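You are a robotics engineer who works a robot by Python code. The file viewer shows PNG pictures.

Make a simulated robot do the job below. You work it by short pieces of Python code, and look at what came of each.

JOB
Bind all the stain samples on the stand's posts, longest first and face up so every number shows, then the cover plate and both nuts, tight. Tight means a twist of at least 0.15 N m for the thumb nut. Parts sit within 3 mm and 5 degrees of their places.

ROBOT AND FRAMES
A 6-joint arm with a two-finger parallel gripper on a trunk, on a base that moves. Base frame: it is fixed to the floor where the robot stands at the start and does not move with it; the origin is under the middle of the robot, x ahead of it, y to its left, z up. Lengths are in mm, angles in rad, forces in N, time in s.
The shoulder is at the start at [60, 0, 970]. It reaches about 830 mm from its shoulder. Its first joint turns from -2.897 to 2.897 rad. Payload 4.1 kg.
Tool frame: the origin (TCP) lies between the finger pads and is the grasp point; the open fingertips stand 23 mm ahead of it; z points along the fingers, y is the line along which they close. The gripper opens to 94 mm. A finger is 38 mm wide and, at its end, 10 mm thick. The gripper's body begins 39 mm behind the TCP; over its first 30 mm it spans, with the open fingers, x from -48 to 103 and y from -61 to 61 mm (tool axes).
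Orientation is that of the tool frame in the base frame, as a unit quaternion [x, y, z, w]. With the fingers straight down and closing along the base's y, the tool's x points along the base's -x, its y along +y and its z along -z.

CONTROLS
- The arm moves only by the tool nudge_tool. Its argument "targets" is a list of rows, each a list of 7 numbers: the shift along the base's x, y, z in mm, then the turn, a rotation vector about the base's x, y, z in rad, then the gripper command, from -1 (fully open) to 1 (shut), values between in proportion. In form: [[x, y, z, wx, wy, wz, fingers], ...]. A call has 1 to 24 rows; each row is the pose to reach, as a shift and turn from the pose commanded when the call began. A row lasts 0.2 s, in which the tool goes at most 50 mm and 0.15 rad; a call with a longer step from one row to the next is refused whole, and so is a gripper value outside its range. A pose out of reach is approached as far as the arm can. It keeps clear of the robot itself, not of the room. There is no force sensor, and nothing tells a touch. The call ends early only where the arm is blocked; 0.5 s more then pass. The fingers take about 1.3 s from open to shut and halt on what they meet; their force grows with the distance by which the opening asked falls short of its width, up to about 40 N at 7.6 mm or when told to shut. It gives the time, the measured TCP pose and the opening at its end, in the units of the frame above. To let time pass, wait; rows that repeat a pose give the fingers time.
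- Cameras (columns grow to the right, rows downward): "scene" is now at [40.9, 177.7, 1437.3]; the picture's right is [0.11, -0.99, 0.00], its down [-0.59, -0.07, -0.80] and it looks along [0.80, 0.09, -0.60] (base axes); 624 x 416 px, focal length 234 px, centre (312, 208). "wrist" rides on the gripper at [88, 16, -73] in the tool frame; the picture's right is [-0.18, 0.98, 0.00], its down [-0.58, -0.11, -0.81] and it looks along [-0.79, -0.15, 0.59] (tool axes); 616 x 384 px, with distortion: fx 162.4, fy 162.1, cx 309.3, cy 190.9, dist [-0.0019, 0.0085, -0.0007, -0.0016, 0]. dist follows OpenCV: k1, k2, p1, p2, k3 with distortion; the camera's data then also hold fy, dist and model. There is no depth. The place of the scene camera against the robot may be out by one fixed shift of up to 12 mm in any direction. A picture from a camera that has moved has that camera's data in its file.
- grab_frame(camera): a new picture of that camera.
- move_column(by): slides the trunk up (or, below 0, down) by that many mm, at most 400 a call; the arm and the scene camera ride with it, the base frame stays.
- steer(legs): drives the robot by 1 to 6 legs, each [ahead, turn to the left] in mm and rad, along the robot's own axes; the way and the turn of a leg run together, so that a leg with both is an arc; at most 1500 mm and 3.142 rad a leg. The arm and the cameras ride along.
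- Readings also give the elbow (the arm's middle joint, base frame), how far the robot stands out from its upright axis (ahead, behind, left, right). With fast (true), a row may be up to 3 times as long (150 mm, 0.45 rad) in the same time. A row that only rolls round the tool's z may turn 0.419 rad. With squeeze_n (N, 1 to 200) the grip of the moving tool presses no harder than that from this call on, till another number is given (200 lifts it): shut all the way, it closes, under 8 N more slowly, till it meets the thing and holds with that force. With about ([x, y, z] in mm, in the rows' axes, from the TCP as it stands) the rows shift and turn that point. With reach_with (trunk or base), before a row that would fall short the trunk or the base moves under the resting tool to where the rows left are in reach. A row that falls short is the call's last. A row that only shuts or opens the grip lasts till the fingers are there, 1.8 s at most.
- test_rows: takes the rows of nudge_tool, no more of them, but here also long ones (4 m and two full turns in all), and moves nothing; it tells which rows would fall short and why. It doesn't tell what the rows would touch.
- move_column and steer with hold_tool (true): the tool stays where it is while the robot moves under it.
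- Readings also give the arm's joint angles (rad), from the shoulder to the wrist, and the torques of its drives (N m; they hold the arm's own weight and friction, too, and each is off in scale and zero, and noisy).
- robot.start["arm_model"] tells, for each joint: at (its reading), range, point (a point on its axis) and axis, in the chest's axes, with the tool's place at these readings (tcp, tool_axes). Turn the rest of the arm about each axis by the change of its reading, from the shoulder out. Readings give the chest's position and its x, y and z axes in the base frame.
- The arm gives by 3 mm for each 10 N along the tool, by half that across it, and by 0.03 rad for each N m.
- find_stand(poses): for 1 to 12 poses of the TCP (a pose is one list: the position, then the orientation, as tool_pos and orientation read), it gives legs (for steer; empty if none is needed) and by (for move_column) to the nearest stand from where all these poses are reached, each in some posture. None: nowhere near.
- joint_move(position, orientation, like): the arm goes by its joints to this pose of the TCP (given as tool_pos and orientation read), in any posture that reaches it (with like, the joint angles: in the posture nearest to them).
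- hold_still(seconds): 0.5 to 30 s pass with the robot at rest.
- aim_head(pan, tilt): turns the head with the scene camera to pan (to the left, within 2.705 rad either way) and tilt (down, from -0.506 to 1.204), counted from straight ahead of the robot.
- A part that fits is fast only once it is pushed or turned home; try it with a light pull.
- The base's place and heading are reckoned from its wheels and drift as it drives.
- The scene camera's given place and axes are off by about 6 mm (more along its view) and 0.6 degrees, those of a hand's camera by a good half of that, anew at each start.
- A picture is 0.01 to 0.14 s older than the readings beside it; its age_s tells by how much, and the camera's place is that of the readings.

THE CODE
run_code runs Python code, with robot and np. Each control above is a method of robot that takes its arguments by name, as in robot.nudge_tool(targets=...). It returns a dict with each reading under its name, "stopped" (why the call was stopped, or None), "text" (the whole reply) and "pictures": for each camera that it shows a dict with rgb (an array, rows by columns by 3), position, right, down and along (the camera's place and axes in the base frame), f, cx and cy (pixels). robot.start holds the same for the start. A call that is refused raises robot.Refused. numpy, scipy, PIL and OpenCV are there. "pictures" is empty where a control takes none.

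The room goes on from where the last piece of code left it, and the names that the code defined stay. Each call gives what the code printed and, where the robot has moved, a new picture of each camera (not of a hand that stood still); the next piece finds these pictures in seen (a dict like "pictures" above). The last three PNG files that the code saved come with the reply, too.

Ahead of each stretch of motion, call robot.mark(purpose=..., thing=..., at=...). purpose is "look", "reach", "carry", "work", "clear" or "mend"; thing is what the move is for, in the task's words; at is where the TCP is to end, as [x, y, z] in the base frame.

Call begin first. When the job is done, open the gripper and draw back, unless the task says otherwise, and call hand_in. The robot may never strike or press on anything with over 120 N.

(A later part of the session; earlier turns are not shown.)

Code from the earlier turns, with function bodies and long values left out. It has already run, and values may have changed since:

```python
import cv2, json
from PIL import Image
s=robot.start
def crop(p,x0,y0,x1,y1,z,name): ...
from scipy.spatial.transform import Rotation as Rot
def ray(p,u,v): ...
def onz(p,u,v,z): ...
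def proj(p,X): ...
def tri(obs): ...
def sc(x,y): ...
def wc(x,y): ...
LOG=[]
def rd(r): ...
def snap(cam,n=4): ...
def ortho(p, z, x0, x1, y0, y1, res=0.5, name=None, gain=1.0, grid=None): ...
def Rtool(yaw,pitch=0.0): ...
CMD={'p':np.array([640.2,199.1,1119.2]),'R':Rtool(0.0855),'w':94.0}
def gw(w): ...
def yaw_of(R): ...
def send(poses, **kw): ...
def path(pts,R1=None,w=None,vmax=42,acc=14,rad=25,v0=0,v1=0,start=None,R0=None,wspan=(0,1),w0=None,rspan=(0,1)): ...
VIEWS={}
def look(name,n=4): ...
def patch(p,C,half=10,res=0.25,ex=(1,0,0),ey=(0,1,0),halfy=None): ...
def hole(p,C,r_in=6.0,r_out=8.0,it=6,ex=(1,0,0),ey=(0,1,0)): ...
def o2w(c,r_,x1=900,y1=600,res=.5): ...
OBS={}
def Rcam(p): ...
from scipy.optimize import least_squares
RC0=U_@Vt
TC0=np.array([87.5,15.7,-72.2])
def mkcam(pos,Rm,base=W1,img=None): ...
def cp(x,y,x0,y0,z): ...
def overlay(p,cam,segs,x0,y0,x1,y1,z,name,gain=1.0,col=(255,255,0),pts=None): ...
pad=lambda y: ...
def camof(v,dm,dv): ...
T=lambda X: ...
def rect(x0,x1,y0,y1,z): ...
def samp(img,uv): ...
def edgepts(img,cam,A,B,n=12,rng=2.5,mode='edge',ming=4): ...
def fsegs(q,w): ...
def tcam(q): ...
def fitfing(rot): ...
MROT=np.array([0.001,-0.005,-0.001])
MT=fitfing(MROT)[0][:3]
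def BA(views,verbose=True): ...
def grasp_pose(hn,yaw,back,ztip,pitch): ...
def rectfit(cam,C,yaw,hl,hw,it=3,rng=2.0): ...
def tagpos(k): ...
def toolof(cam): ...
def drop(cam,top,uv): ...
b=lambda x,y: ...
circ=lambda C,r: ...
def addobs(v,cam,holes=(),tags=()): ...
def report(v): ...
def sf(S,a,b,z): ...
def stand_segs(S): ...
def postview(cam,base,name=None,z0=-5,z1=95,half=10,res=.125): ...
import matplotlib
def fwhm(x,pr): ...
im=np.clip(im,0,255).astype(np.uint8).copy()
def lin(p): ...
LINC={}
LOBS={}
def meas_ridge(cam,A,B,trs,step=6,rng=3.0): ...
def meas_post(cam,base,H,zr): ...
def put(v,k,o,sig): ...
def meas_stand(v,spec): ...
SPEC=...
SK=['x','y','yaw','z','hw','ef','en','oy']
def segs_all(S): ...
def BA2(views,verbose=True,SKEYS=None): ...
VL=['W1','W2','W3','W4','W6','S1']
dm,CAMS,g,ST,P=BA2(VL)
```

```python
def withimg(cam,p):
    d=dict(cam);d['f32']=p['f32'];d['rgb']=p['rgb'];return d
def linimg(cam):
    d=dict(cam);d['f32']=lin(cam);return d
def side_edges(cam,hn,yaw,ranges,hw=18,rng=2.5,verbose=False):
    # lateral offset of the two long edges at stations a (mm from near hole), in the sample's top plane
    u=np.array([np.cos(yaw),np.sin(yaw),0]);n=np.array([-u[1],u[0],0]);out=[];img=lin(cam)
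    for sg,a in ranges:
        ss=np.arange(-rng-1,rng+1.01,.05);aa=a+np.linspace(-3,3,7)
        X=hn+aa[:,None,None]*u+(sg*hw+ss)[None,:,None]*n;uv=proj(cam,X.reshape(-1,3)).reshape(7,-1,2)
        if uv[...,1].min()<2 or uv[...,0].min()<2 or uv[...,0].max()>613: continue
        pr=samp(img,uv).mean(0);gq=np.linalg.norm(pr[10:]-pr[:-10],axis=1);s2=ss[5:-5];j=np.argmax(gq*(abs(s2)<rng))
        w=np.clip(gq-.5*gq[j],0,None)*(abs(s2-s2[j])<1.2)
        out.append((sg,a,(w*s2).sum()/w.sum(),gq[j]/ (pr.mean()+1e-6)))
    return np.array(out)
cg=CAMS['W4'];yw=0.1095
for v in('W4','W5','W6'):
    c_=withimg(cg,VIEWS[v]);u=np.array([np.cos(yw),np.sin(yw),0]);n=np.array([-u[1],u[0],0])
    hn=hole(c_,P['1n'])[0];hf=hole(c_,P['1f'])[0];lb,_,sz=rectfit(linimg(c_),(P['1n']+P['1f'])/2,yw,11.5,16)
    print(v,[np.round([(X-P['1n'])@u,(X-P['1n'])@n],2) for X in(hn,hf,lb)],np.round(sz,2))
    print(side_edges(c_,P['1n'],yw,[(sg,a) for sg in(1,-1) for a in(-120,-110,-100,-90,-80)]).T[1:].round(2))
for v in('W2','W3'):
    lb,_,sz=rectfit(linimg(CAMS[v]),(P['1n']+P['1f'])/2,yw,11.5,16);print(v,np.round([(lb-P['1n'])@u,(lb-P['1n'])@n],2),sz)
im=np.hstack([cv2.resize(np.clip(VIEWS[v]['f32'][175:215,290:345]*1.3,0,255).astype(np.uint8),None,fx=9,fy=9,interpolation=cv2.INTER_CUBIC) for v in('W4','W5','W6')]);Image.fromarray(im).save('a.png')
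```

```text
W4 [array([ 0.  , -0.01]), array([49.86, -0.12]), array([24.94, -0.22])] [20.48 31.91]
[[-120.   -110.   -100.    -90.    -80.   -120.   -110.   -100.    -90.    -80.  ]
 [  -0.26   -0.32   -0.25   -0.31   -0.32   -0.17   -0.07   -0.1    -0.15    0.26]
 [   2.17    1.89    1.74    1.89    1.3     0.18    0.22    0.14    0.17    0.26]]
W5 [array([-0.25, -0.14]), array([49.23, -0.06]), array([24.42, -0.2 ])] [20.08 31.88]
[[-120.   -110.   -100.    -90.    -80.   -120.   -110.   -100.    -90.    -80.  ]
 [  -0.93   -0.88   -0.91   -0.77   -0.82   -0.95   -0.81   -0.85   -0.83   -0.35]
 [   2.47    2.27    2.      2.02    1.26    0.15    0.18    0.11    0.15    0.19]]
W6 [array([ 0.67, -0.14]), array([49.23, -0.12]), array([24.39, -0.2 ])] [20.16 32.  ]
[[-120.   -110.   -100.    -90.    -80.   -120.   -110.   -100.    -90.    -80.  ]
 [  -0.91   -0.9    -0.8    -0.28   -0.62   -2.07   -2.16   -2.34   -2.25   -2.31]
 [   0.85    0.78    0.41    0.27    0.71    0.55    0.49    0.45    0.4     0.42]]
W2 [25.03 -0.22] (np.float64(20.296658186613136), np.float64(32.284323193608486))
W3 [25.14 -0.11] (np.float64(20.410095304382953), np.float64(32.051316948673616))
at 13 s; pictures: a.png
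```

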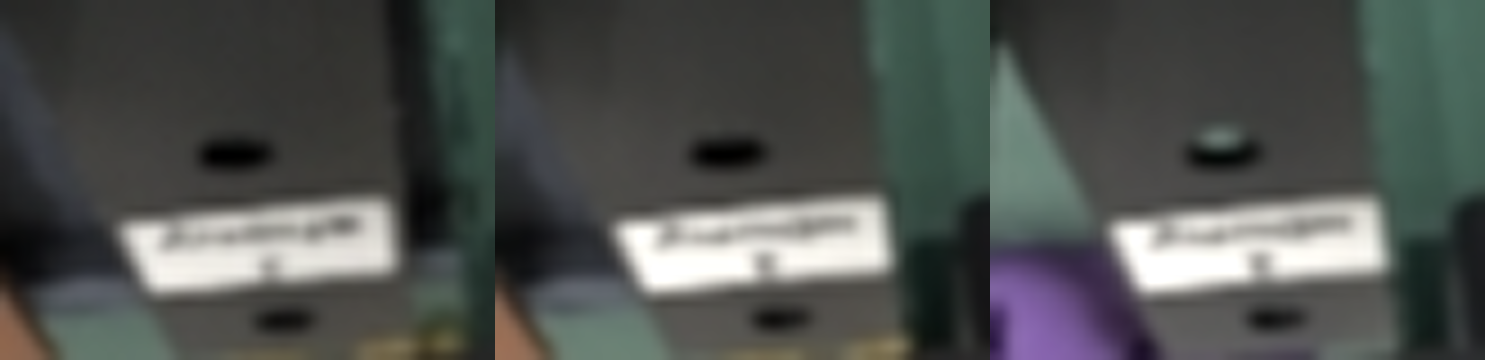

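```python
AM=s['arm_model'];JI=[0,1,3,4,5,6]
def fk(q):
    p=np.array(AM['tcp'],float);R=np.array(AM['tool_axes'],float).T
    for j in reversed(range(7)):
        a=np.array(AM['axis'][j],float)
        if np.linalg.norm(a)<.5: continue
        Rj=Rot.from_rotvec(a/np.linalg.norm(a)*(q[j]-AM['at'][j])).as_matrix();o=np.array(AM['point'][j],float)
        p=o+Rj@(p-o);R=Rj@R
    return p,R
CH=np.array([232.,132.5,970.]);CHR=Rot.from_euler('z',0.0852).as_matrix()
def fkw(q):
    p,R=fk(q);return CH+CHR@p,Rot.from_matrix(CHR@R)
def ik(p,R,q0):
    q0=np.array(q0,float)
    def f(x):
        q=q0.copy();q[JI]=x;pp,RR=fkw(q);return np.r_[pp-p,300*(RR*R.inv()).as_rotvec()]
    q=q0.copy();q[JI]=least_squares(f,q0[JI]).x;return q
for L in LOG:
    r_=L['r'];q=np.array(r_['joint angles']);qc=ik(L['cmd'],L['R'],q)
    print(q[JI].round(3).tolist(),'read-cmd',(1e3*(q-qc))[JI].round(1),'chest',r_['chest position'],r_['robot x, y, heading'])
for v in VL[:-1]:
    p=VIEWS[v];q=np.array(p['r']['joint angles']);qc=ik(p['cmd'],p['Rcmd'],q);qv=ik(*toolof(CAMS[v]),q);print(v,'vision-cmd',(1e3*(qv-qc))[JI].round(1),'vision-read',(1e3*(qv-q))[JI].round(1))
```

```text
[-0.204, 0.236, 1.752, -0.005, 1.154, 0.199] read-cmd [-1.  -0.3  1.4 -5.  -0.7  5.8] chest [233.0, 132.7, 969.2] [231.2, 131.1, 0.086]
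[-0.213, 0.407, 1.843, -0.035, 0.77, 0.216] read-cmd [-2.9 -2.8  8.7 -2.  -4.9  7.5] chest [233.1, 132.7, 969.2] [231.2, 131.1, 0.086]
[-0.208, 0.463, 1.847, -0.035, 0.71, 0.202] read-cmd [-1.5 -2.4  4.2 -2.6 -2.2 -0.4] chest [233.3, 132.8, 969.2] [231.2, 131.1, 0.086]
[-0.208, 0.464, 1.845, -0.035, 0.71, 0.202] read-cmd [-1.5 -1.4  2.2 -2.6 -2.2 -0.4] chest [233.1, 132.7, 969.2] [231.2, 131.1, 0.086]
[0.148, 0.141, 1.981, 0.035, 0.895, -0.258] read-cmd [ 0.7  0.4  6.  -3.  -9.9  5.8] chest [233.2, 132.6, 969.2] [231.2, 131.1, 0.086]
W1 vision-cmd [-0.7  0.6 -0.5 -0.6 -0.5  1.6] vision-read [-1.5  1.7 -4.  -0.6  2.5  2.1]
W2 vision-cmd [-1.8  1.2 -1.2 -5.4  0.5  7. ] vision-read [-0.7  1.5 -2.6 -0.5  1.2  1.1]
W3 vision-cmd [-4.2 -1.5  5.6 -3.3 -4.8  9.3] vision-read [-1.2  1.4 -3.1 -1.3  0.1  1.8]
W4 vision-cmd [-2.2 -0.2  0.4 -4.1 -0.8  2.4] vision-read [-0.7  2.2 -3.8 -1.5  1.5  2.7]
W6 vision-cmd [-0.1  3.6  2.1 -2.2 -8.9  6.2] vision-read [-0.7  3.2 -3.9  0.8  1.   0.4]
at 13 s; pictures: none, as the robot has not moved
```

```python
pt4,Rt4=toolof(CAMS['W4'])
# sample frame in the tool: origin at near hole (top face), x toward far hole, z up
def held_from(pt,Rt,hn,yaw):
    Rs=Rt.inv()*Rot.from_euler('z',yaw);return Rt.inv().apply(hn-pt),Rs
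hn_t,Rs_t=held_from(pt4,Rt4,P['1n']+[0,0,-0.15]-0.14*n,0.115)
print(hn_t,Rs_t.as_matrix())
def tool_for(held,hn,yaw):
    R=Rot.from_euler('z',yaw)*held[1].inv();return np.array(hn)-R.apply(held[0]),R
HELD=(hn_t,Rs_t)
PTOP=ST['z']+87
p,R=tool_for(HELD,[ST['x'],ST['y'],PTOP+4+5],ST['yaw']);print(p,R.as_quat())
robot.mark(purpose='carry',thing='stain sample 1 (black)',at=list(map(float,p)))
send(path([p+[0,45,14],p+[0,0,14],p],R,vmax=35,acc=9,rad=[30,12]))
W7=look('W7',8)
c7=camof('W7',dm,np.zeros(6))
crop({'rgb':np.clip(W7['f32']*1.4,0,255).astype(np.uint8)},0,0,616,240,2.5,'a.png')
ortho(c7,836,600,880,-140,260,0.3,'b.png',1.5,20)
```

```text
[-45.21   0.29  24.52] [[-0.99 -0.   -0.12]
 [-0.    1.   -0.  ]
 [ 0.12 -0.   -0.99]]
[693.83  -0.42 950.96] [-0.09  0.99  0.    0.06]
t 14.3 stopped None pos [693.5, -1.6, 950.1] err [-0.33 -1.18 -0.86] rot err(mrad) [ 0.66 -2.08  0.7 ] w 34.8 tq [-1.31, -16.1, 0.01, -4.38, -0.06, -0.18, 0.05]
at 14 s; pictures: scene, wrist, a.png, b.png
```

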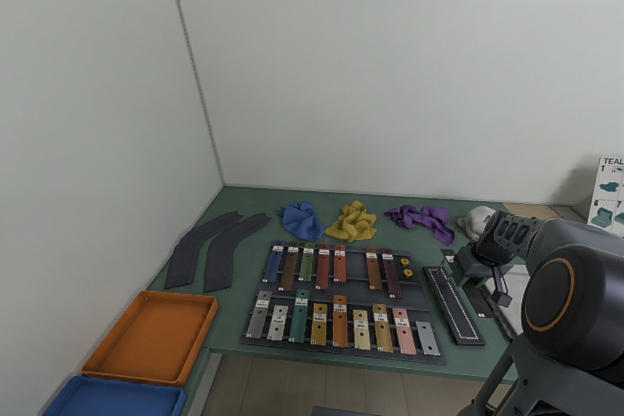

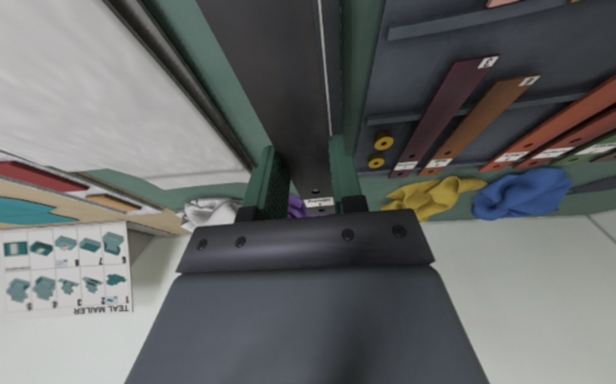

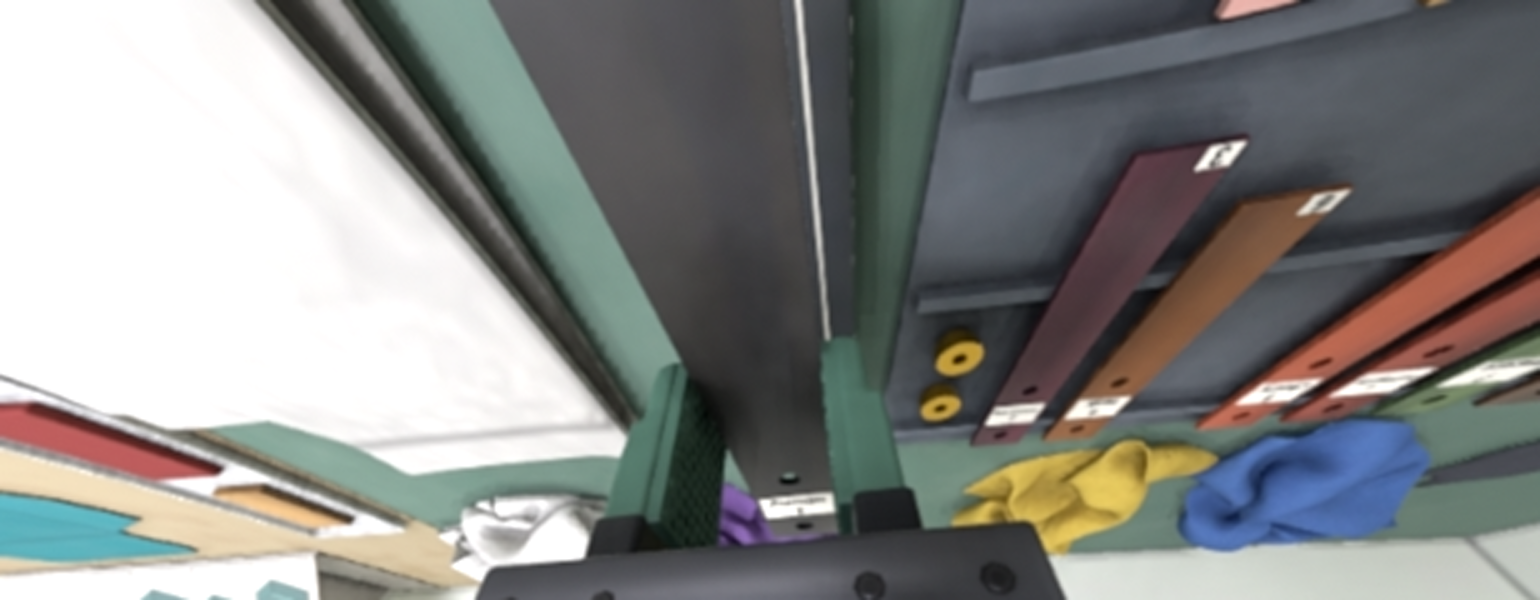

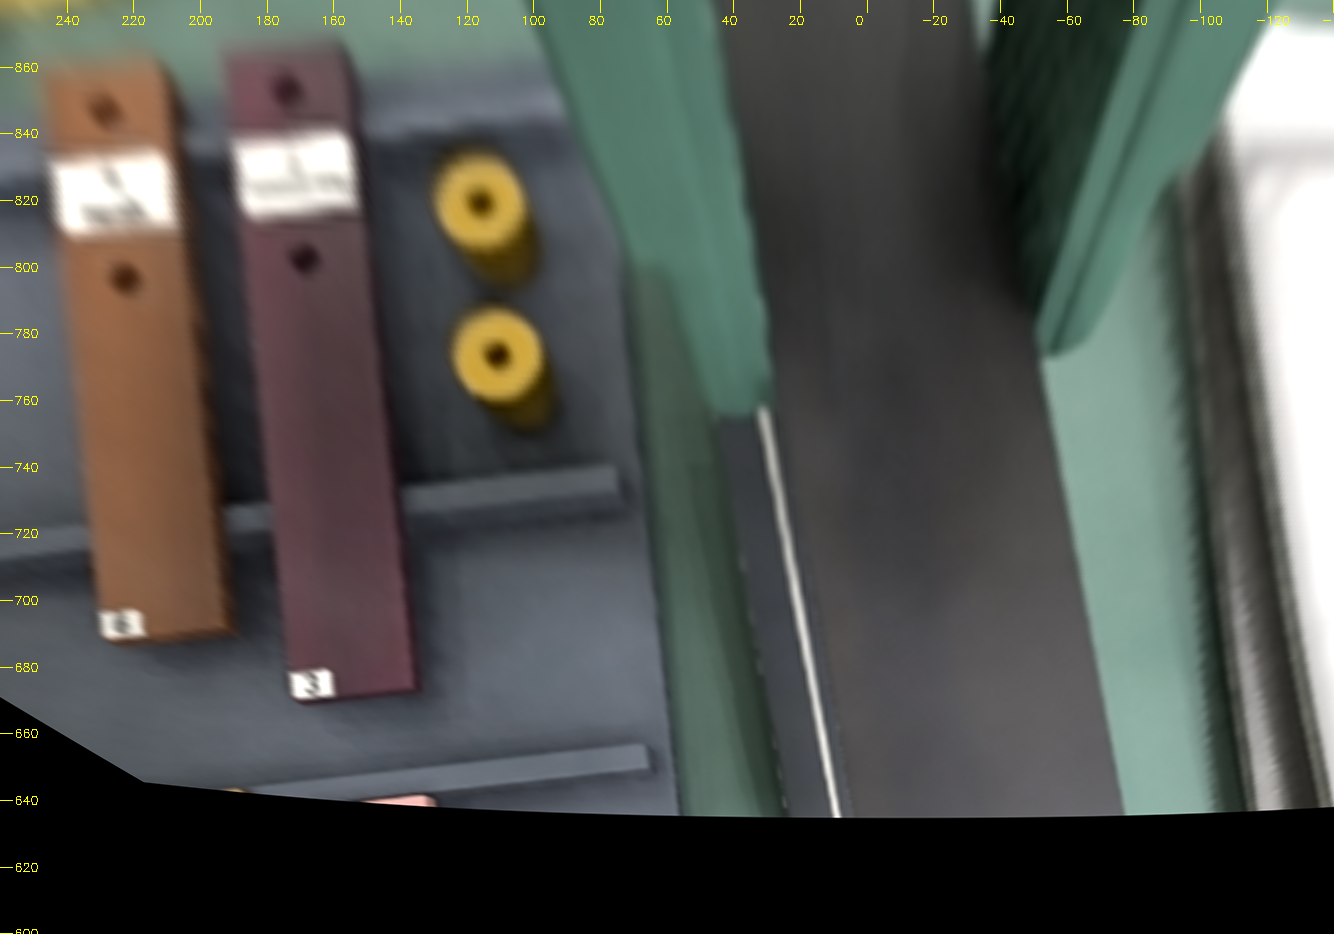

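```python
addobs('W7',c7,['6n','6f','8n','8f','4n','4f','3n','3f','nutn','nutf','7f'],['6','3'])
CAMS['W7']=c7;SPEC['W7']={'oL':[(0.1,.75)]};meas_stand('W7',SPEC['W7'])
VL=['W1','W2','W3','W4','W6','W7','S1']
dm,CAMS,g,ST,P=BA2(VL);report('W7')
pt4,Rt4=toolof(CAMS['W4']);HELD=held_from(pt4,Rt4,P['1n']+[0,0,-0.15]-0.14*n,0.115)
def offs(cam,held):
    pt,Rt=toolof(cam);hn=pt+Rt.apply(held[0]);Rs=Rt*held[1];hf=hn+Rs.apply([50,0,0])
    Rz=Rot.from_euler('z',-ST['yaw']);o=np.array([ST['x'],ST['y'],ST['z']])
    a=Rz.apply(hn-o);b=Rz.apply(hf-o)-[50,0,0];e=(Rz*Rs).as_rotvec()
    print('near hole',a,'far hole',b,'rot mrad',1e3*e);return a,b,e
offs(CAMS['W7'],HELD)
c_=withimg(CAMS['W4'],W7);lb,_,sz=rectfit(linimg(c_),(P['1n']+P['1f'])/2,yw,10,16);print('label',np.round([(lb-P['1n'])@u,(lb-P['1n'])@n],2))
print({k:np.round(proj(CAMS['W7'],P[k])[0]-OBS[(v,k)],2).tolist() for v,k in OBS if v=='W7'})
```

```text
rms 0.5157604656190329 mount [-1.56  2.96  1.45  2.97 -4.26 -0.83] g [838.64 839.62  49.98]
W1 [-0.34  0.52  0.02  0.02 -1.44 -0.5 ]
W2 [-0.09  0.05 -0.13 -1.1   0.64  1.15]
W3 [ 0.88 -1.21  0.11 -1.45  1.34 -0.27]
W4 [-0.73  0.7  -0.24  0.91  0.72 -0.47]
W6 [ 0.24 -0.75 -0.18  0.5  -0.83 -0.34]
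W7 [ 0.17  0.37  0.39  0.08 -0.41  0.36]
S1 [-12.87   8.98   5.88 -15.44   2.74   4.39]
{'x': (740.94, 0.63), 'y': (8.21, 0.61), 'yaw': (0.181, 0.0019), 'z': (836.03, 0.6), 'hw': (20.21, 0.05), 'ef': (65.21, 0.21), 'en': (-147.34, 0.3), 'oy': (-0.01, 0.09)}
W1 oL mean -0.02 sd 0.06 n 26
W1 oR mean 0.00 sd 0.04 n 18
W1 oF mean -0.08 sd 0.14 n 3
W1 oN mean 0.00 sd 0.06 n 7
W2 oL mean -0.01 sd 0.03 n 22
W2 oR mean 0.01 sd 0.03 n 15
W2 oF mean -0.10 sd 0.27 n 5
W2 pN mean 0.03 sd 0.03 n 5
W2 pF mean 0.00 sd 0.01 n 5
W3 oL mean 0.02 sd 0.08 n 9
W3 pF mean -0.01 sd 0.19 n 4
W6 oL mean 0.02 sd 0.02 n 20
W6 oR mean -0.01 sd 0.03 n 16
W6 oF mean 0.15 sd 0.13 n 3
W6 pN mean -0.04 sd 0.08 n 6
W6 pF mean 0.03 sd 0.04 n 8
W7 oL mean -0.01 sd 0.06 n 14
S1 oL mean -0.05 sd 0.08 n 26
S1 oR mean -0.00 sd 0.06 n 19
S1 oN mean -0.01 sd 0.20 n 7
W7 vision-cmd [ 0.63 -1.94  0.5 ] [ 0.53 -2.35  0.75] reading-cmd [-0.33 -1.18 -0.86]
near hole [ 0.43 -1.71 96.78] far hole [ 0.43 -1.64 96.91] rot mrad [ 0.01 -2.66  1.33]
label [24.34 -0.2 ]
{'6n': [0.2, 0.02], '6f': [0.0, -0.02], '8n': [-0.06, 0.05], '8f': [-0.01, -0.13], '4n': [0.26, 0.01], '4f': [-0.17, 0.02], '3n': [-0.01, 0.05], '3f': [0.03, 0.01], 'nutn': [0.01, 0.04], 'nutf': [0.01, -0.02], '7f': [-0.1, 0.05], '6t': [0.04, -0.09], '3t': [-0.09, 0.02]}
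at 14 s; pictures: none, as the robot has not moved
```

```python
GONE=set(['1'])
def inview(cam,X,margin=6):
    uv=proj(cam,X);z=(np.atleast_2d(X)-cam['position'])@cam['along']
    return bool(((uv[:,0]>margin)&(uv[:,0]<616-margin)&(uv[:,1]>margin)&(uv[:,1]<384)&(z>0)).all())
def localize(v,holes,tags=(),lines=None,verbose=True,extra=None):
    cam=camof(v,dm,np.zeros(6))
    for it in range(2):
        pts=[];uvs=[];nm=[];L=[]
        for k in holes:
            if not inview(cam,P[k]): continue
            with np.errstate(all='ignore'): C,uv,dia=hole(cam,P[k])
            if np.isfinite(uv).all() and 5.5<dia<9.5 and np.linalg.norm(C-P[k])<6: pts.append(P[k]);uvs.append(uv);nm.append(k)
        for k in tags:
            if not inview(cam,P[k+'t'],10): continue
            d=P[k+'f']-P[k+'n']
            with np.errstate(all='ignore'): C,uv,sz=rectfit(cam,P[k+'t'],np.arctan2(d[1],d[0]),3.7,5.8)
            if np.isfinite(uv).all() and 6<sz[0]<9.5 and 10.5<sz[1]<13.5: pts.append(P[k+'t']);uvs.append(uv);nm.append(k+'t')
        sg=stand_segs(ST)
        for k,r_ in (lines or {}).items():
            o=meas_ridge(cam,*sg[k],r_,step=8) if k[0]=='o' else meas_post(cam,sg[k][0],ST['h'],r_)
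            if o: L.append((k,np.array([sg[k][0]+(sg[k][1]-sg[k][0])*a[0] for a in o]),np.array([a[1] for a in o]),np.array([a[2] for a in o]),0.2))
        if extra: L+=extra(cam)
        def res(x):
            c=camof(v,dm,x);e=[x/[.9,.9,.9,.0012,.0012,.0012]]
            if pts: e.append(((proj(c,pts)-uvs)/0.12).ravel())
            for k,X,uv,nr,sig in L: e.append(((proj(c,X)-uv)*nr).sum(1)/sig)
            return np.concatenate(e)
        f=least_squares(res,np.zeros(6),loss='soft_l1',f_scale=1.5,x_scale=[1,1,1,.002,.002,.002]);cam=camof(v,dm,f.x)
    CAMS[v]=cam
    if verbose:
        print(v,'dv',f.x*[1,1,1,1e3,1e3,1e3],'sd',np.sqrt(np.diag(np.linalg.inv(f.jac.T@f.jac)))*[1,1,1,1e3,1e3,1e3],'rms %.2f'%np.sqrt(np.mean(f.fun**2)),nm,[(l[0],len(l[1])) for l in L]);report(v)
    return cam
def hover_feats():
    hs=[k+e for k in('3','6','8','4') if k not in GONE for e in 'nf']+[k for k in('nutn','nutf') if k not in GONE]
    return hs,[k for k in('3','6') if k not in GONE]
Rst=Rot.from_euler('z',ST['yaw'])
a,b,e=offs(CAMS['W7'],HELD)
def corr_pose(a,b,e,dz,held,rot=True):
    # new command: undo the measured offsets of the holes
    hn=CMD['p']+CMD['R'].apply(held[0]);dR=Rst*Rot.from_rotvec(-e*np.array(rot if not isinstance(rot,bool) else [rot]*3,float))*Rst.inv()
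    mid=CMD['p']+CMD['R'].apply(held[0]+held[1].apply([25,0,0]))
    m=(a+b)/2;t=Rst.apply([-m[0],-m[1],dz])
    return mid+t+dR.apply(CMD['p']-mid),dR*CMD['R']
p,R=corr_pose(a,b,e,-3.8,HELD,rot=False)
robot.mark(purpose='carry',thing='stain sample 1 (black)',at=list(map(float,p-[0,0,85])))
send([(p,R,0)])
W8=look('W8',4)
localize('W8',*hover_feats(),{'oL':[(0.1,.75)]});a,b,e=offs(CAMS['W8'],HELD)
```

```text
near hole [ 0.43 -1.71 96.78] far hole [ 0.43 -1.64 96.91] rot mrad [ 0.01 -2.66  1.33]
t 14.9 stopped None pos [694.1, 0.2, 946.7] err [ 0.99 -0.95 -0.46] rot err(mrad) [-1.33 -2.27  0.58] w 34.8 tq [-1.85, -15.11, -0.14, -4.31, 0.08, -0.2, 0.1]
W8 dv [ 1.7  -0.73 -1.84 -0.18 -1.03 -1.29] sd [0.2  0.11 0.21 0.58 0.89 0.34] rms 0.70 ['3n', '3f', '6n', '6f', '8n', '8f', '4n', '4f', 'nutn', 'nutf', '3t', '6t'] [('oL', 14)]
W8 vision-cmd [ 1.01 -1.49 -0.15] [-1.42 -4.35  1.14] reading-cmd [ 0.99 -0.95 -0.46]
near hole [ 0.48  0.31 92.41] far hole [ 0.48  0.4  92.62] rot mrad [-2.28 -4.27  1.72]
at 15 s; pictures: scene, wrist
```

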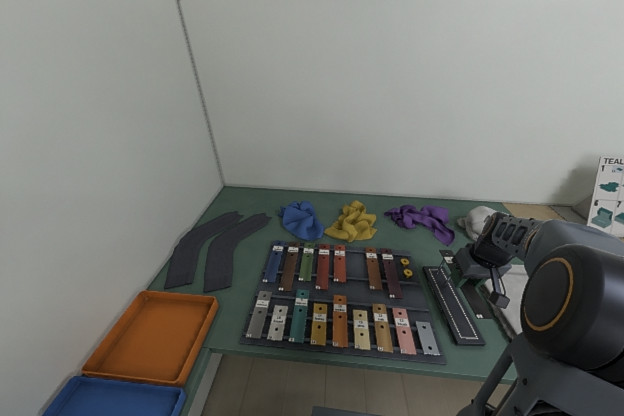

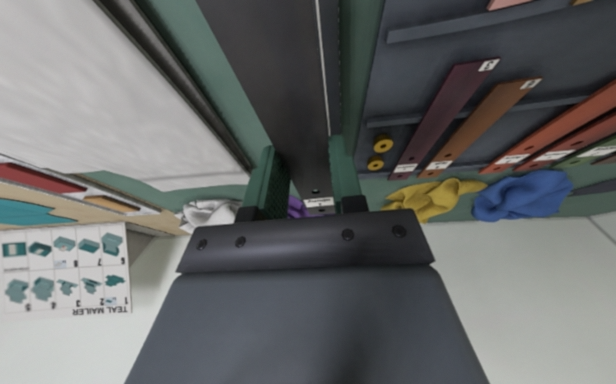

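```python
p,R=corr_pose(a,b,e,-8,HELD,rot=False)
send([(p+[0,0,5],R,0),(p,R,0)])
W9=look('W9',4)
localize('W9',*hover_feats(),{'oL':[(0.1,.75)]});a,b,e=offs(CAMS['W9'],HELD)
c_=withimg(CAMS['W4'],W9);lb,_,sz=rectfit(linimg(c_),(P['1n']+P['1f'])/2,yw,10,16);print('label',np.round([(lb-P['1n'])@u,(lb-P['1n'])@n],2))
def strip(vs,box=(285,170,350,215),z=8,name='a.png',gain=1.3):
    x0,y0,x1,y1=box
    Image.fromarray(np.hstack([cv2.resize(np.clip(VIEWS[v]['f32'][y0:y1,x0:x1]*gain,0,255).astype(np.uint8),None,fx=z,fy=z,interpolation=cv2.INTER_CUBIC) for v in vs])).save(name)
strip(['W8','W9'],z=10)
```

```text
t 15.6 stopped None pos [692.5, 0.3, 937.7] err [-0.2  -0.41 -1.46] rot err(mrad) [ 0.66 -2.08  0.7 ] w 34.8 tq [-0.91, -15.61, -0.07, -4.72, -0.02, -0.08, 0.04]
W9 dv [ 1.12 -0.53 -1.1   0.56 -0.72  0.54] sd [0.19 0.11 0.2  0.62 0.85 0.38] rms 0.97 ['3n', '3f', '6n', '6f', '8n', '8f', '4n', '4f', 'nutn', 'nutf', '3t', '6t'] [('oL', 14)]
W9 vision-cmd [ 0.13 -0.79 -0.67] [-0.63 -2.66  1.35] reading-cmd [-0.2  -0.41 -1.46]
near hole [-0.76  0.83 83.81] far hole [-0.76  0.93 83.94] rot mrad [-1.19 -2.76  1.93]
label [24.38 -0.16]
at 16 s; pictures: scene, wrist, a.png
```

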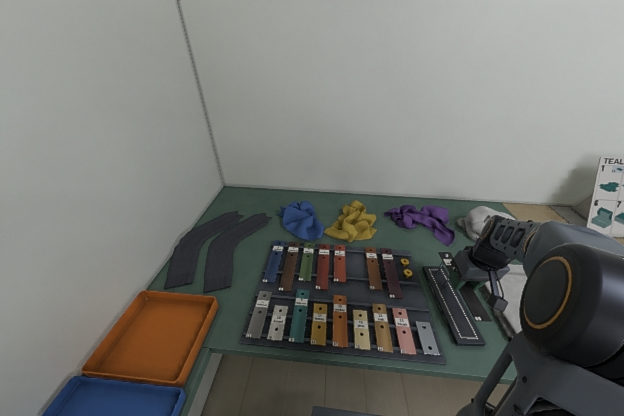

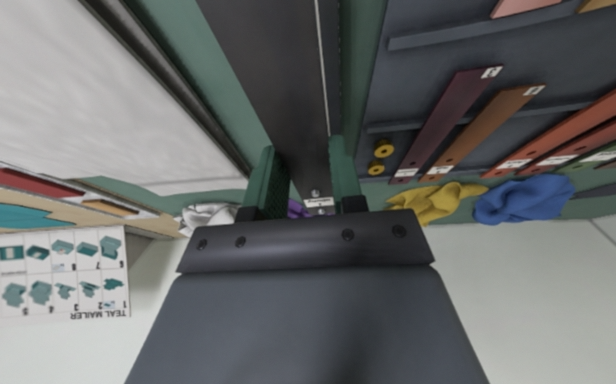

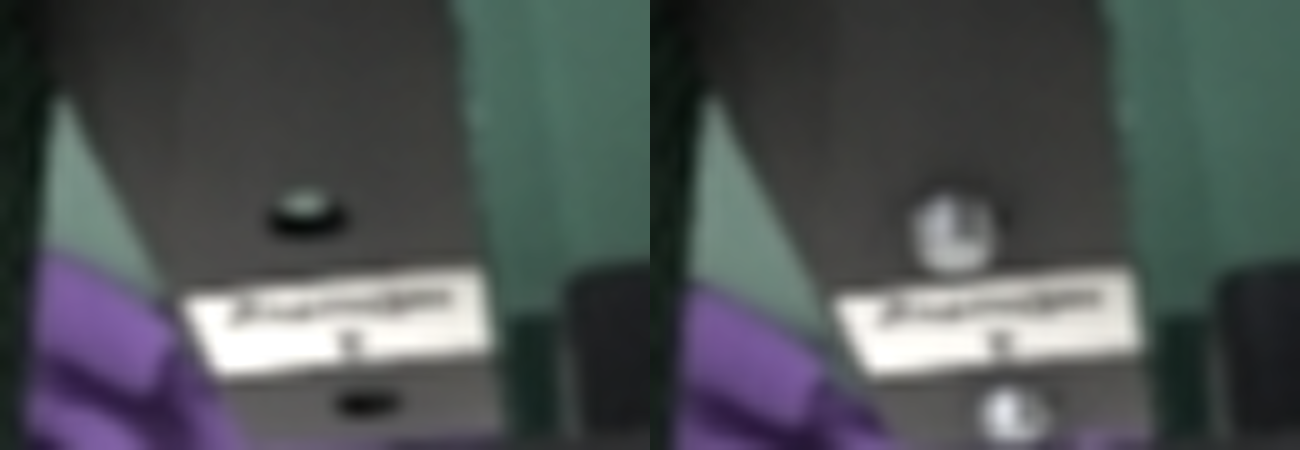

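```python
p,R=corr_pose(a*.7,b*.7,e,-38,HELD,rot=False)
send(path([p],R,vmax=14,acc=6))
W10=look('W10',4)
localize('W10',*hover_feats(),{'oL':[(0.1,.65)]});a,b,e=offs(CAMS['W10'],HELD)
strip(['W9','W10'],z=10)
```

```text
t 17.1 stopped None pos [693.2, -0.1, 901.7] err [-0.14 -0.3   0.54] rot err(mrad) [ 0.66 -2.08  0.7 ] w 34.8 tq [-1.37, -15.68, -0.34, -4.4, 0.02, -0.15, 0.08]
W10 dv [ 1.23  0.35 -0.62  0.52 -1.07  0.56] sd [0.16 0.08 0.16 0.59 0.78 0.33] rms 0.76 ['3n', '3f', '6n', '6f', '8n', '8f', '4f', 'nutn', 'nutf', '3t', '6t'] [('oL', 11)]
W10 vision-cmd [ 0.75 -0.48 -0.03] [-0.89 -3.33  1.75] reading-cmd [-0.14 -0.3   0.54]
near hole [ 0.45  0.43 46.48] far hole [ 0.45  0.54 46.65] rot mrad [-1.57 -3.37  2.34]
at 17 s; pictures: scene, wrist, a.png
```

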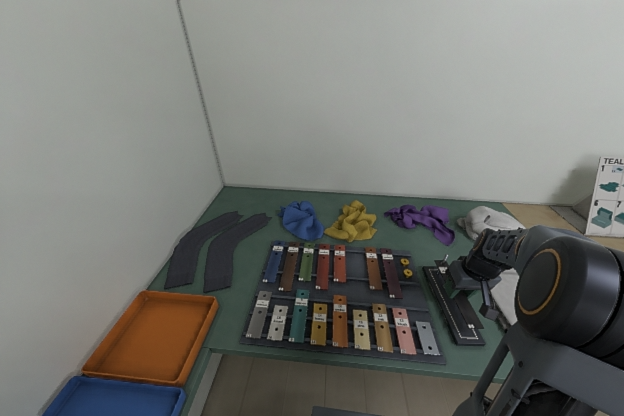

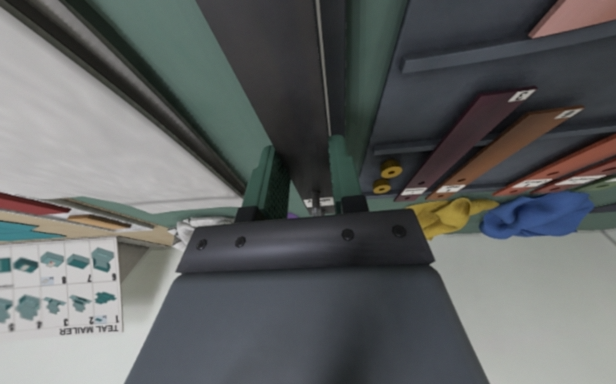

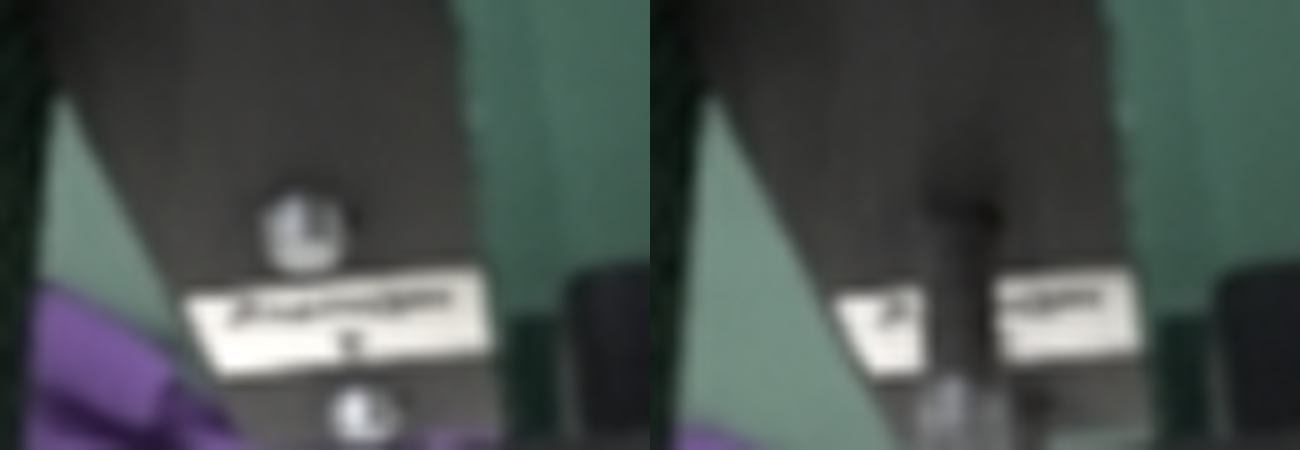

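```python
p,R=corr_pose(a*.5,b*.5,e,7.8-a[2],HELD,rot=False)
send(path([p],R,vmax=14,acc=6))
W11=look('W11',4)
localize('W11',['3n','3f','6n','6f','nutn','nutf'],['3','6'],{'oL':[(0.1,.5)]});a,b,e=offs(CAMS['W11'],HELD)
strip(['W10','W11'],z=10)
```

```text
t 18.3 stopped None pos [693.6, -1.2, 862.5] err [ 0.44 -1.12  0.02] rot err(mrad) [ 0.66 -2.08  0.7 ] w 34.8 tq [-1.32, -17.38, 0.11, -3.98, 0.05, -0.11, 0.01]
W11 dv [ 1.07 -0.5  -0.61  0.23 -0.44 -0.22] sd [0.15 0.1  0.19 1.02 0.76 0.53] rms 0.80 ['3n', '6n', '6f', 'nutn', '3t'] [('oL', 8)]
W11 vision-cmd [ 1.3  -0.36  0.05] [ 0.28 -2.15  1.88] reading-cmd [ 0.44 -1.12  0.02]
near hole [0.76 0.23 7.84] far hole [0.76 0.36 7.96] rot mrad [-0.2  -2.42  2.47]
at 18 s; pictures: scene, wrist, a.png
```

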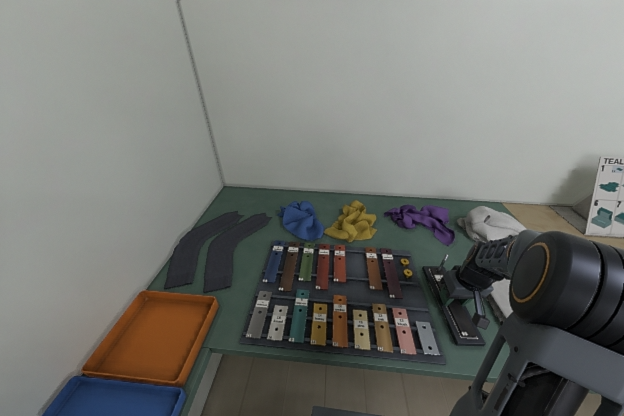

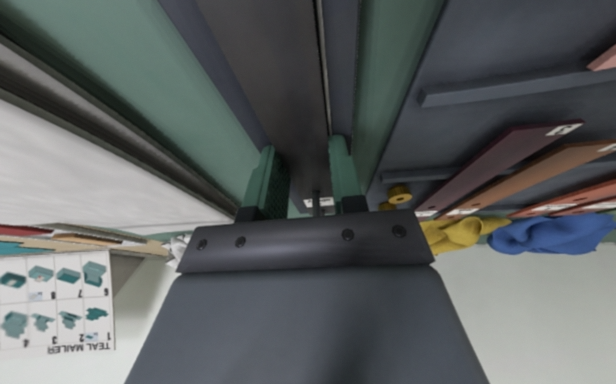

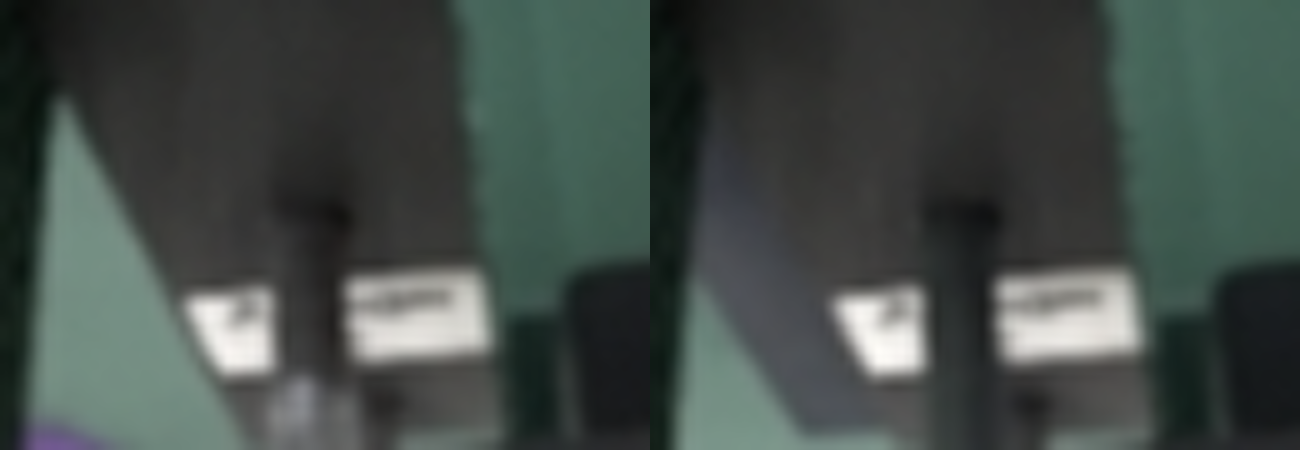

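```python
HOV={'cmd':(W8['cmd'].copy(),W8['Rcmd'])}
us=np.array([np.cos(ST['yaw']),np.sin(ST['yaw']),0]);ns=np.array([-us[1],us[0],0])
p=CMD['p']+[0,0,60]-us*3
robot.mark(purpose='clear',thing='stain sample 1 (black)',at=list(map(float,p)))
send([(CMD['p'],CMD['R'],44)]+path([p],w=44,w0=44,vmax=30,acc=12))
W12=look('W12',4)
localize('W12',*hover_feats(),{'oL':[(0.1,.7)],'oR':[(0.1,.7)]})
c_=CAMS['W12']
def samp_segs(k,z,S=None):
    S=S or ST;L=146-8*(k-1) if k<=16 else 14
    return [sf(S,[-L,64,64,-L,-L],[18,18,-18,-18,18],z)]
overlay(c_,c_,samp_segs(1,4)+[np.array(stand_segs(ST)[k]) for k in('pN','pF')],190,0,430,220,5,'a.png',1.7,col=(255,0,0))
```

```text
t 20.2 stopped None pos [690.3, -2.4, 920.0] err [ 0.09 -1.78 -2.48] rot err(mrad) [ 0.66 -2.08  0.7 ] w 44.0 tq [-0.39, -16.11, 0.09, -3.95, 0.04, -0.03, 0.03]
W12 dv [ 1.51  0.28 -1.92  0.56 -1.09 -2.5 ] sd [0.17 0.09 0.14 0.49 0.81 0.3 ] rms 0.84 ['3n', '3f', '6n', '6f', '8n', '8f', '4n', '4f', 'nutn', 'nutf', '3t', '6t'] [('oL', 14), ('oR', 15)]
W12 vision-cmd [ 0.94 -1.71 -3.15] [ 0.17 -3.27  1.2 ] reading-cmd [ 0.09 -1.78 -2.48]
at 20 s; pictures: scene, wrist, a.png
```

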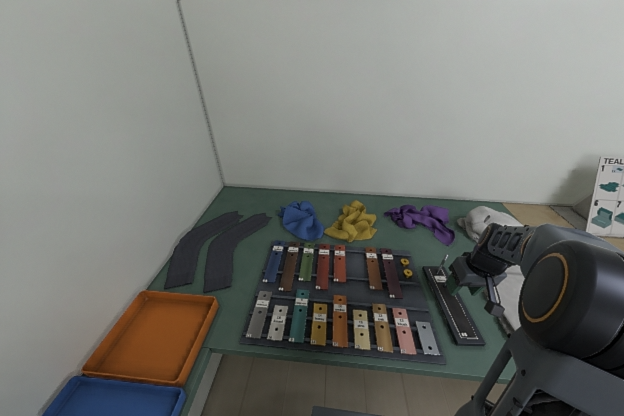

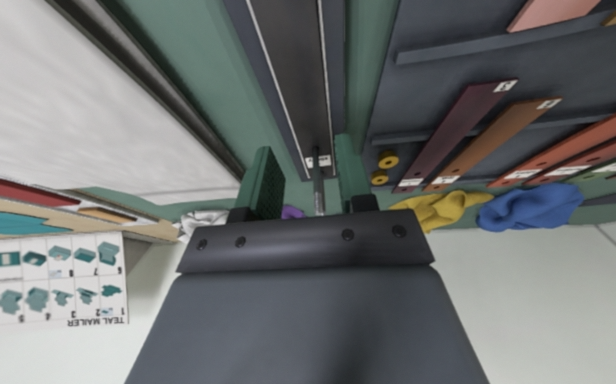

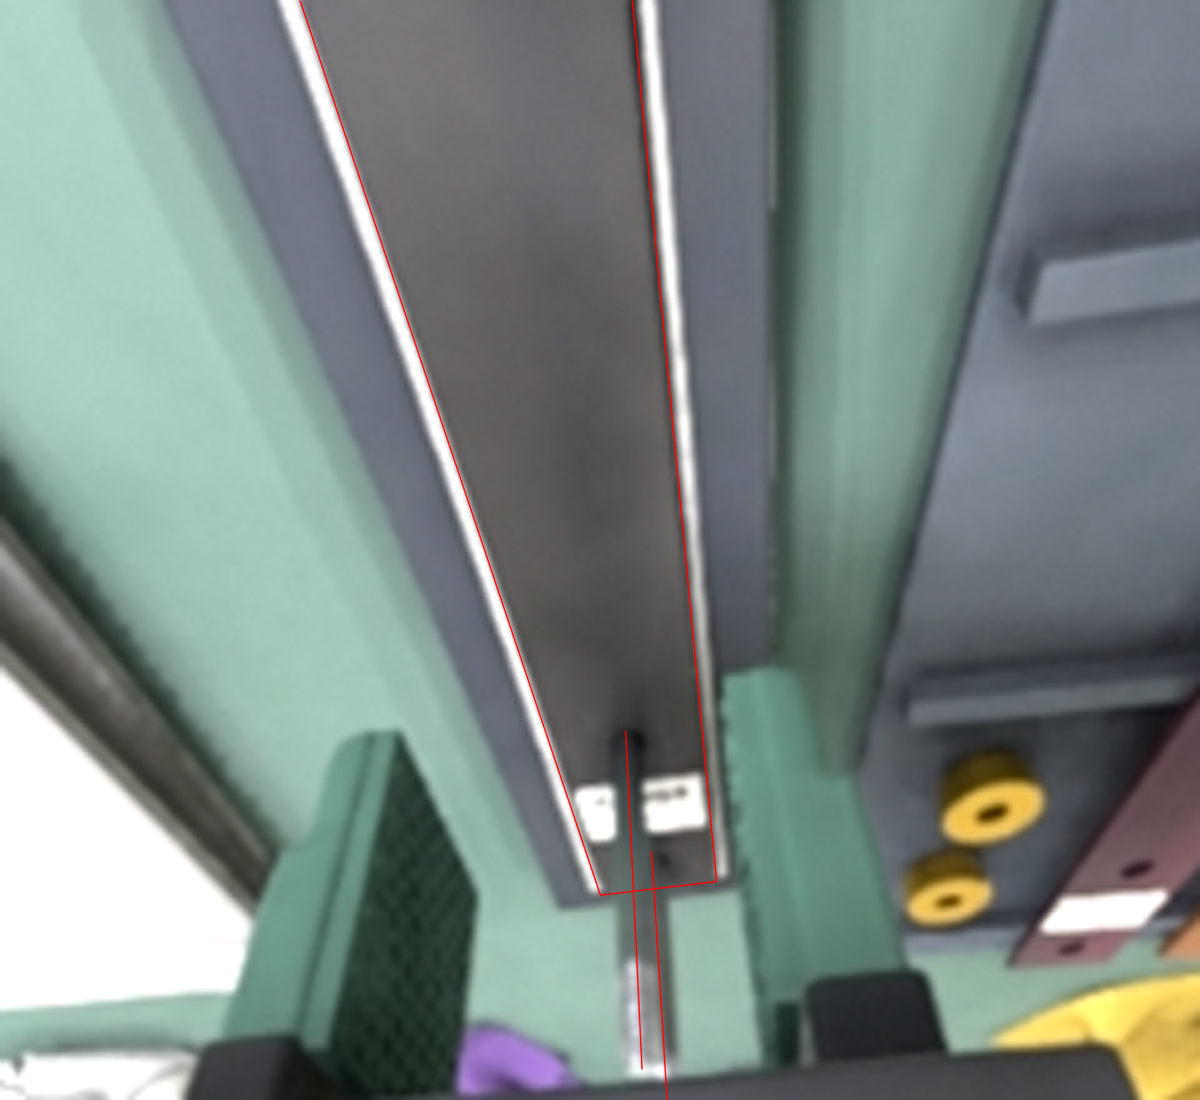

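```python
RY=0.110;ur=np.array([np.cos(RY),np.sin(RY),0]);nr_=np.array([-ur[1],ur[0],0])
rk=lambda a,b,z: np.asarray(a,float)[...,None]*ur+np.asarray(b,float)[...,None]*nr_+np.array([0,0,z])
print({k:np.round([P[k+'n']@ur,P[k+'n']@nr_],1).tolist() for k in [str(i) for i in range(1,17)]+['c','nut']})
def gripmask(w,held=False):
    m=np.zeros((384,616),np.uint8);tc=tcam(dm)
    for sg in(1,-1):
        X=[[x,sg*y,z] for x in(-19,19) for (y,z) in((w/2-1,23),(w/2+9,23),(w/2+15,0),(w/2+17,-35),(w/2-1,-35))]
        cv2.fillConvexPoly(m,cv2.convexHull(proj(tc,X).astype(np.int32)),1)
    cv2.fillPoly(m,[np.array([[195,222],[413,208],[436,262],[492,384],[122,384],[175,272]])],1)
    if held:
        X=HELD[0]+HELD[1].apply([[a,b,0] for a in(-125,64) for b in(-19,19)]);cv2.fillConvexPoly(m,cv2.convexHull(proj(tc,X).astype(np.int32)),1)
    return m
def free(mask,uv,d=3):
    x,y=int(round(uv[0])),int(round(uv[1]))
    return d<x<615-d and d<y<383-d and not mask[y-d:y+d+1,x-d:x+d+1].any()
SB={k:float(P[k+'n']@nr_) for k in [str(i) for i in range(1,17)]+['c']}
def prof_edge(cam,X,dirn,along,sign=0,rng=2.0,span=2.5):
    ss=np.arange(-rng-1.5,rng+1.51,.1);G=X+np.linspace(-span,span,5)[:,None,None]*along+ss[None,:,None]*dirn
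    pr=samp(lin(cam),proj(cam,G.reshape(-1,3)).reshape(5,-1,2)).mean(0)
    d=pr[6:]-pr[:-6];s2=ss[3:-3];gq=np.linalg.norm(d,axis=1) if sign==0 else sign*d.mean(1)
    j=np.argmax(gq*(abs(s2)<=rng));pxmm=np.linalg.norm(proj(cam,X+dirn)-proj(cam,X))
    lo=hi=j
    while lo>0 and gq[lo-1]>.5*gq[j]: lo-=1
    while hi<len(gq)-1 and gq[hi+1]>.5*gq[j]: hi+=1
    w=gq[lo:hi+1]-.5*gq[j]
    if gq[j]<=0 or lo==0 and hi==len(gq)-1: return None
    return (w*s2[lo:hi+1]).sum()/w.sum(),np.linalg.norm(pr[hi+3]-pr[lo+3])/(pr[lo+3:hi+4].mean()+.5)
ZR=g[0]-4
gaps=[P['nutn']@nr_-20,P['nutn']@nr_,P['nutn']@nr_+18]+[SB['3']+27+54*i for i in range(7)]
for nm,a0 in(('B',P['1n']@ur-71),('A',P['1n']@ur-157)):
  for v in('W1','W2','W3','W4','W6','W7','W9','W11','W12'):
    c_=CAMS[v];m=gripmask(VIEWS[v]['r']['gripper_width'],v in('W6','W7','W9','W11'));row=[]
    for b_ in gaps[:6]:
        o=[]
        for da,sg in((-4,1),(4,-1)):
            X=rk(a0+da,b_,ZR)
            e_=prof_edge(c_,X,ur,nr_,sg,3) if free(m,proj(c_,X)[0]) and inview(c_,X) else None
            o.append('%6.2f'%(e_[0]) if e_ and e_[1]>.15 else '   -  ')
        row.append(' '.join(o))
    print(nm,v.ljust(4),round(a0,2),' | '.join(row))
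```

```text
{'1': [813.5, 186.5], '2': [813.1, 402.6], '3': [813.6, 78.2], '4': [813.3, 294.6], '5': [813.2, 456.8], '6': [813.5, 131.9], '7': [813.1, 348.2], '8': [813.3, 240.4], '9': [619.3, 347.9], '10': [611.5, 240.1], '11': [603.4, 456.2], '12': [595.6, 132.3], '13': [587.6, 78.1], '14': [579.2, 293.5], '15': [571.4, 186.1], '16': [563.1, 401.5], 'c': [555.0, 23.6], 'nut': [777.9, 24.0]}
B W1   742.55   0.44  -0.76 |   0.16  -0.42 |   0.39  -0.68 |   0.05  -0.73 |   0.61  -0.50 |  -0.34  -0.84
B W2   742.55   0.38  -0.64 |   0.22  -0.31 |   0.40  -0.25 |   0.07  -0.43 |   0.03  -0.38 |   0.12  -0.53
B W3   742.55   0.12  -0.72 |   0.12  -0.53 |   0.16  -0.62 |   0.06  -0.52 |  -0.12  -0.63 |  -0.07  -0.62
B W4   742.55   0.23  -0.37 |   0.13  -0.35 |   0.17  -0.52 |   0.01  -0.59 |  -0.20    -   |  -0.33    -  
B W6   742.55    -      -   |    -      -   |    -      -   |   0.26  -0.46 |   0.13  -0.59 |   0.04  -0.50
B W7   742.55   0.22  -0.44 |   0.26  -0.14 |   0.03  -0.56 |   0.31  -0.57 |   0.19  -0.73 |  -0.34  -0.62
B W9   742.55   0.41  -0.09 |   0.12  -0.24 |   0.15  -0.23 |  -0.18  -0.24 |  -0.05  -0.82 |  -0.00  -0.58
B W11  742.55   0.19  -0.22 |  -0.28  -0.50 |   0.01  -0.52 |  -0.38  -0.96 |  -0.56    -   |    -      -  
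B W12  742.55   0.15  -0.77 |  -0.38  -0.30 |  -0.33  -0.68 |   0.19  -0.48 |  -0.26  -1.44 |  -0.11  -0.71
A W1   656.55   1.40   0.53 |   1.60   0.68 |   1.66   0.47 |   1.41   0.56 |   1.27   0.53 |   1.43   0.42
A W2   656.55   1.47   0.80 |   1.49   0.97 |   1.51   0.88 |   1.30   0.83 |    -     0.80 |    -      -  
A W3   656.55    -      -   |    -      -   |    -      -   |    -      -   |    -      -   |    -      -  
A W4   656.55    -      -   |    -      -   |    -      -   |    -      -   |    -      -   |    -      -  
A W6   656.55    -      -   |    -      -   |    -      -   |    -      -   |    -      -   |    -      -  
A W7   656.55   1.43   0.81 |   1.46   0.88 |   1.45   0.82 |    -     0.73 |    -      -   |    -      -  
A W9   656.55   1.59   0.93 |   1.57   0.96 |   1.56   0.90 |    -     0.72 |    -      -   |    -      -  
A W11  656.55   1.45   0.73 |   1.42   0.83 |   1.38   0.80 |    -      -   |    -      -   |    -      -  
A W12  656.55   1.44   0.75 |   1.43   0.84 |   1.43   0.79 |   1.47   0.64 |    -      -   |    -      -
at 20 s; pictures: none, as the robot has not moved
```

```python
Z=np.array([0,0,1.]);ZF=ZR-7
def scan(nm,Xs,dirn,along,sign,views,rng=4):
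    for v in views:
        c_=CAMS[v];m=gripmask(VIEWS[v]['r']['gripper_width'],v in('W6','W7','W8','W9','W10','W11')) if v[0]=='W' else np.zeros((384,616),np.uint8);o=[]
        for X in Xs:
            e_=prof_edge(c_,X,dirn,along,sign,rng) if free(m,proj(c_,X)[0]) and inview(c_,X) else None
            o.append('%6.2f(%.1f)'%e_ if e_ and e_[1]>.1 else '     -     ')
        print(nm,v.ljust(4),' '.join(o))
HV=['W7','W8','W9','W10','W12']
scan('standL',[sf(ST,a,34,0) for a in(-100,-80,-60,-40,-20,0)],ns,us,0,HV+['W2','W6'],3)
scan('rackR',[rk(a,-6,ZF) for a in(645,675,695,715,760,780,800)],nr_,ur,0,HV+['W2','W1'],5)
scan('railC near',[rk(849,b_,ZR) for b_ in(5,20,35,50)],ur,nr_,1,HV+['W2','W1'],5)
scan('railC far',[rk(857,b_,ZR) for b_ in(5,20,35,50)],ur,nr_,-1,HV+['W2','W1'],5)
scan('railD near',[rk(594,b_,ZR) for b_ in(51,105,159,213,267,321,375,429)],ur,nr_,1,['W1','S1'],6)
scan('railD far',[rk(602,b_,ZR) for b_ in(51,105,159,213,267,321,375,429)],ur,nr_,-1,['W1','S1'],6)
scan('railE near',[rk(537,b_,ZR) for b_ in(51,105,159,213,267,321,375,429)],ur,nr_,1,['S1'],6)
scan('railE far',[rk(545,b_,ZR) for b_ in(51,105,159,213,267,321,375,429)],ur,nr_,-1,['S1'],6)
```

```text
standL W7        -       -0.61(0.5)   0.02(0.8)   1.57(0.8)   1.28(0.7)  -0.26(0.3)
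standL W8        -        0.90(1.1)   1.17(0.7)   1.81(0.5)   1.40(0.4)   1.41(0.4)
standL W9     1.02(0.9)   1.41(0.9)   0.26(0.9)  -0.47(0.4)   1.21(0.5)  -0.05(0.3)
standL W10   -0.51(0.4)  -0.52(0.5)   0.40(0.3)   0.17(0.6)      -           -     
standL W12    1.00(1.4)  -0.23(1.3)   1.34(1.0)   1.36(0.5)  -0.07(0.6)      -     
standL W2     0.80(2.2)   0.75(2.0)   0.90(2.0)   0.87(2.0)   0.52(1.8)   0.87(1.7)
standL W6        -        0.22(2.1)   0.32(2.0)   0.39(1.9)   0.34(1.8)   0.32(1.4)
rackR W7    -4.35(1.5)  -4.25(1.3)  -4.16(1.5)  -3.97(1.3)  -3.72(1.2)  -3.89(1.1)  -3.86(1.1)
rackR W8    -4.33(1.5)  -4.16(1.5)  -4.09(1.5)  -3.93(1.4)  -3.88(1.0)  -3.64(1.1)  -4.41(0.8)
rackR W9    -4.40(1.5)  -4.26(1.5)  -4.26(1.3)  -3.90(1.4)  -3.81(0.9)  -4.21(0.9)      -     
rackR W10   -4.76(1.6)  -4.65(1.6)  -4.52(1.7)  -4.36(1.9)  -4.07(1.1)  -4.61(0.9)      -     
rackR W12   -4.71(1.6)  -4.55(1.5)  -4.34(1.5)  -4.52(1.5)  -4.20(1.1)      -           -     
rackR W2    -3.54(0.4)  -0.43(0.2)  -0.56(0.2)  -0.84(0.2)  -4.10(0.2)   5.56(0.4)  -0.58(0.3)
rackR W1    -5.50(0.2)  -1.83(0.3)  -1.52(0.4)  -2.10(0.3)  -4.99(0.2)  -5.02(0.2)      -     
railC near W7        -        4.64(1.3)   4.14(2.0)   3.52(1.8)
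railC near W8        -        4.54(1.1)   4.42(1.9)   4.84(2.0)
railC near W9        -        4.12(1.8)   3.69(2.3)   4.35(1.4)
railC near W10       -        4.48(1.6)   4.11(1.9)   4.07(1.7)
railC near W12       -           -        4.43(1.5)   3.85(1.6)
railC near W2     4.51(1.1)      -           -           -     
railC near W1     4.51(0.9)   4.50(1.1)   4.52(1.7)   4.19(1.7)
railC far W7        -        4.28(0.2)   3.31(0.2)   4.17(0.4)
railC far W8        -           -           -        3.97(0.3)
railC far W9        -        4.57(0.1)   4.29(0.2)   4.40(0.3)
railC far W10       -           -           -           -     
railC far W12       -           -           -           -     
railC far W2     3.42(0.2)      -           -           -     
railC far W1     4.21(0.4)   4.25(0.5)   4.18(0.5)   3.85(0.6)
railD near W1     5.11(1.5)      -           -           -           -           -           -           -     
railD near S1     5.57(2.0)   5.56(2.0)   5.55(2.0)   5.56(2.0)   5.38(1.9)   5.09(1.8)   4.21(2.0)   4.25(2.9)
railD far W1     4.39(2.2)   4.34(2.2)      -           -           -           -           -           -     
railD far S1     3.17(1.8)   3.41(2.2)   3.36(1.9)   3.40(2.2)   3.59(2.0)   3.71(2.2)   4.01(2.0)   4.29(2.3)
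railE near S1     6.29(1.0)   6.58(1.1)   6.42(1.9)   6.05(1.4)   6.25(1.1)   6.53(1.7)   6.49(2.7)   6.33(2.5)
railE far S1     6.40(1.5)   6.15(2.3)   5.70(2.1)   5.88(1.6)   6.26(1.1)   6.21(1.4)   6.07(2.0)   5.79(2.2)
at 20 s; pictures: none, as the robot has not moved
```

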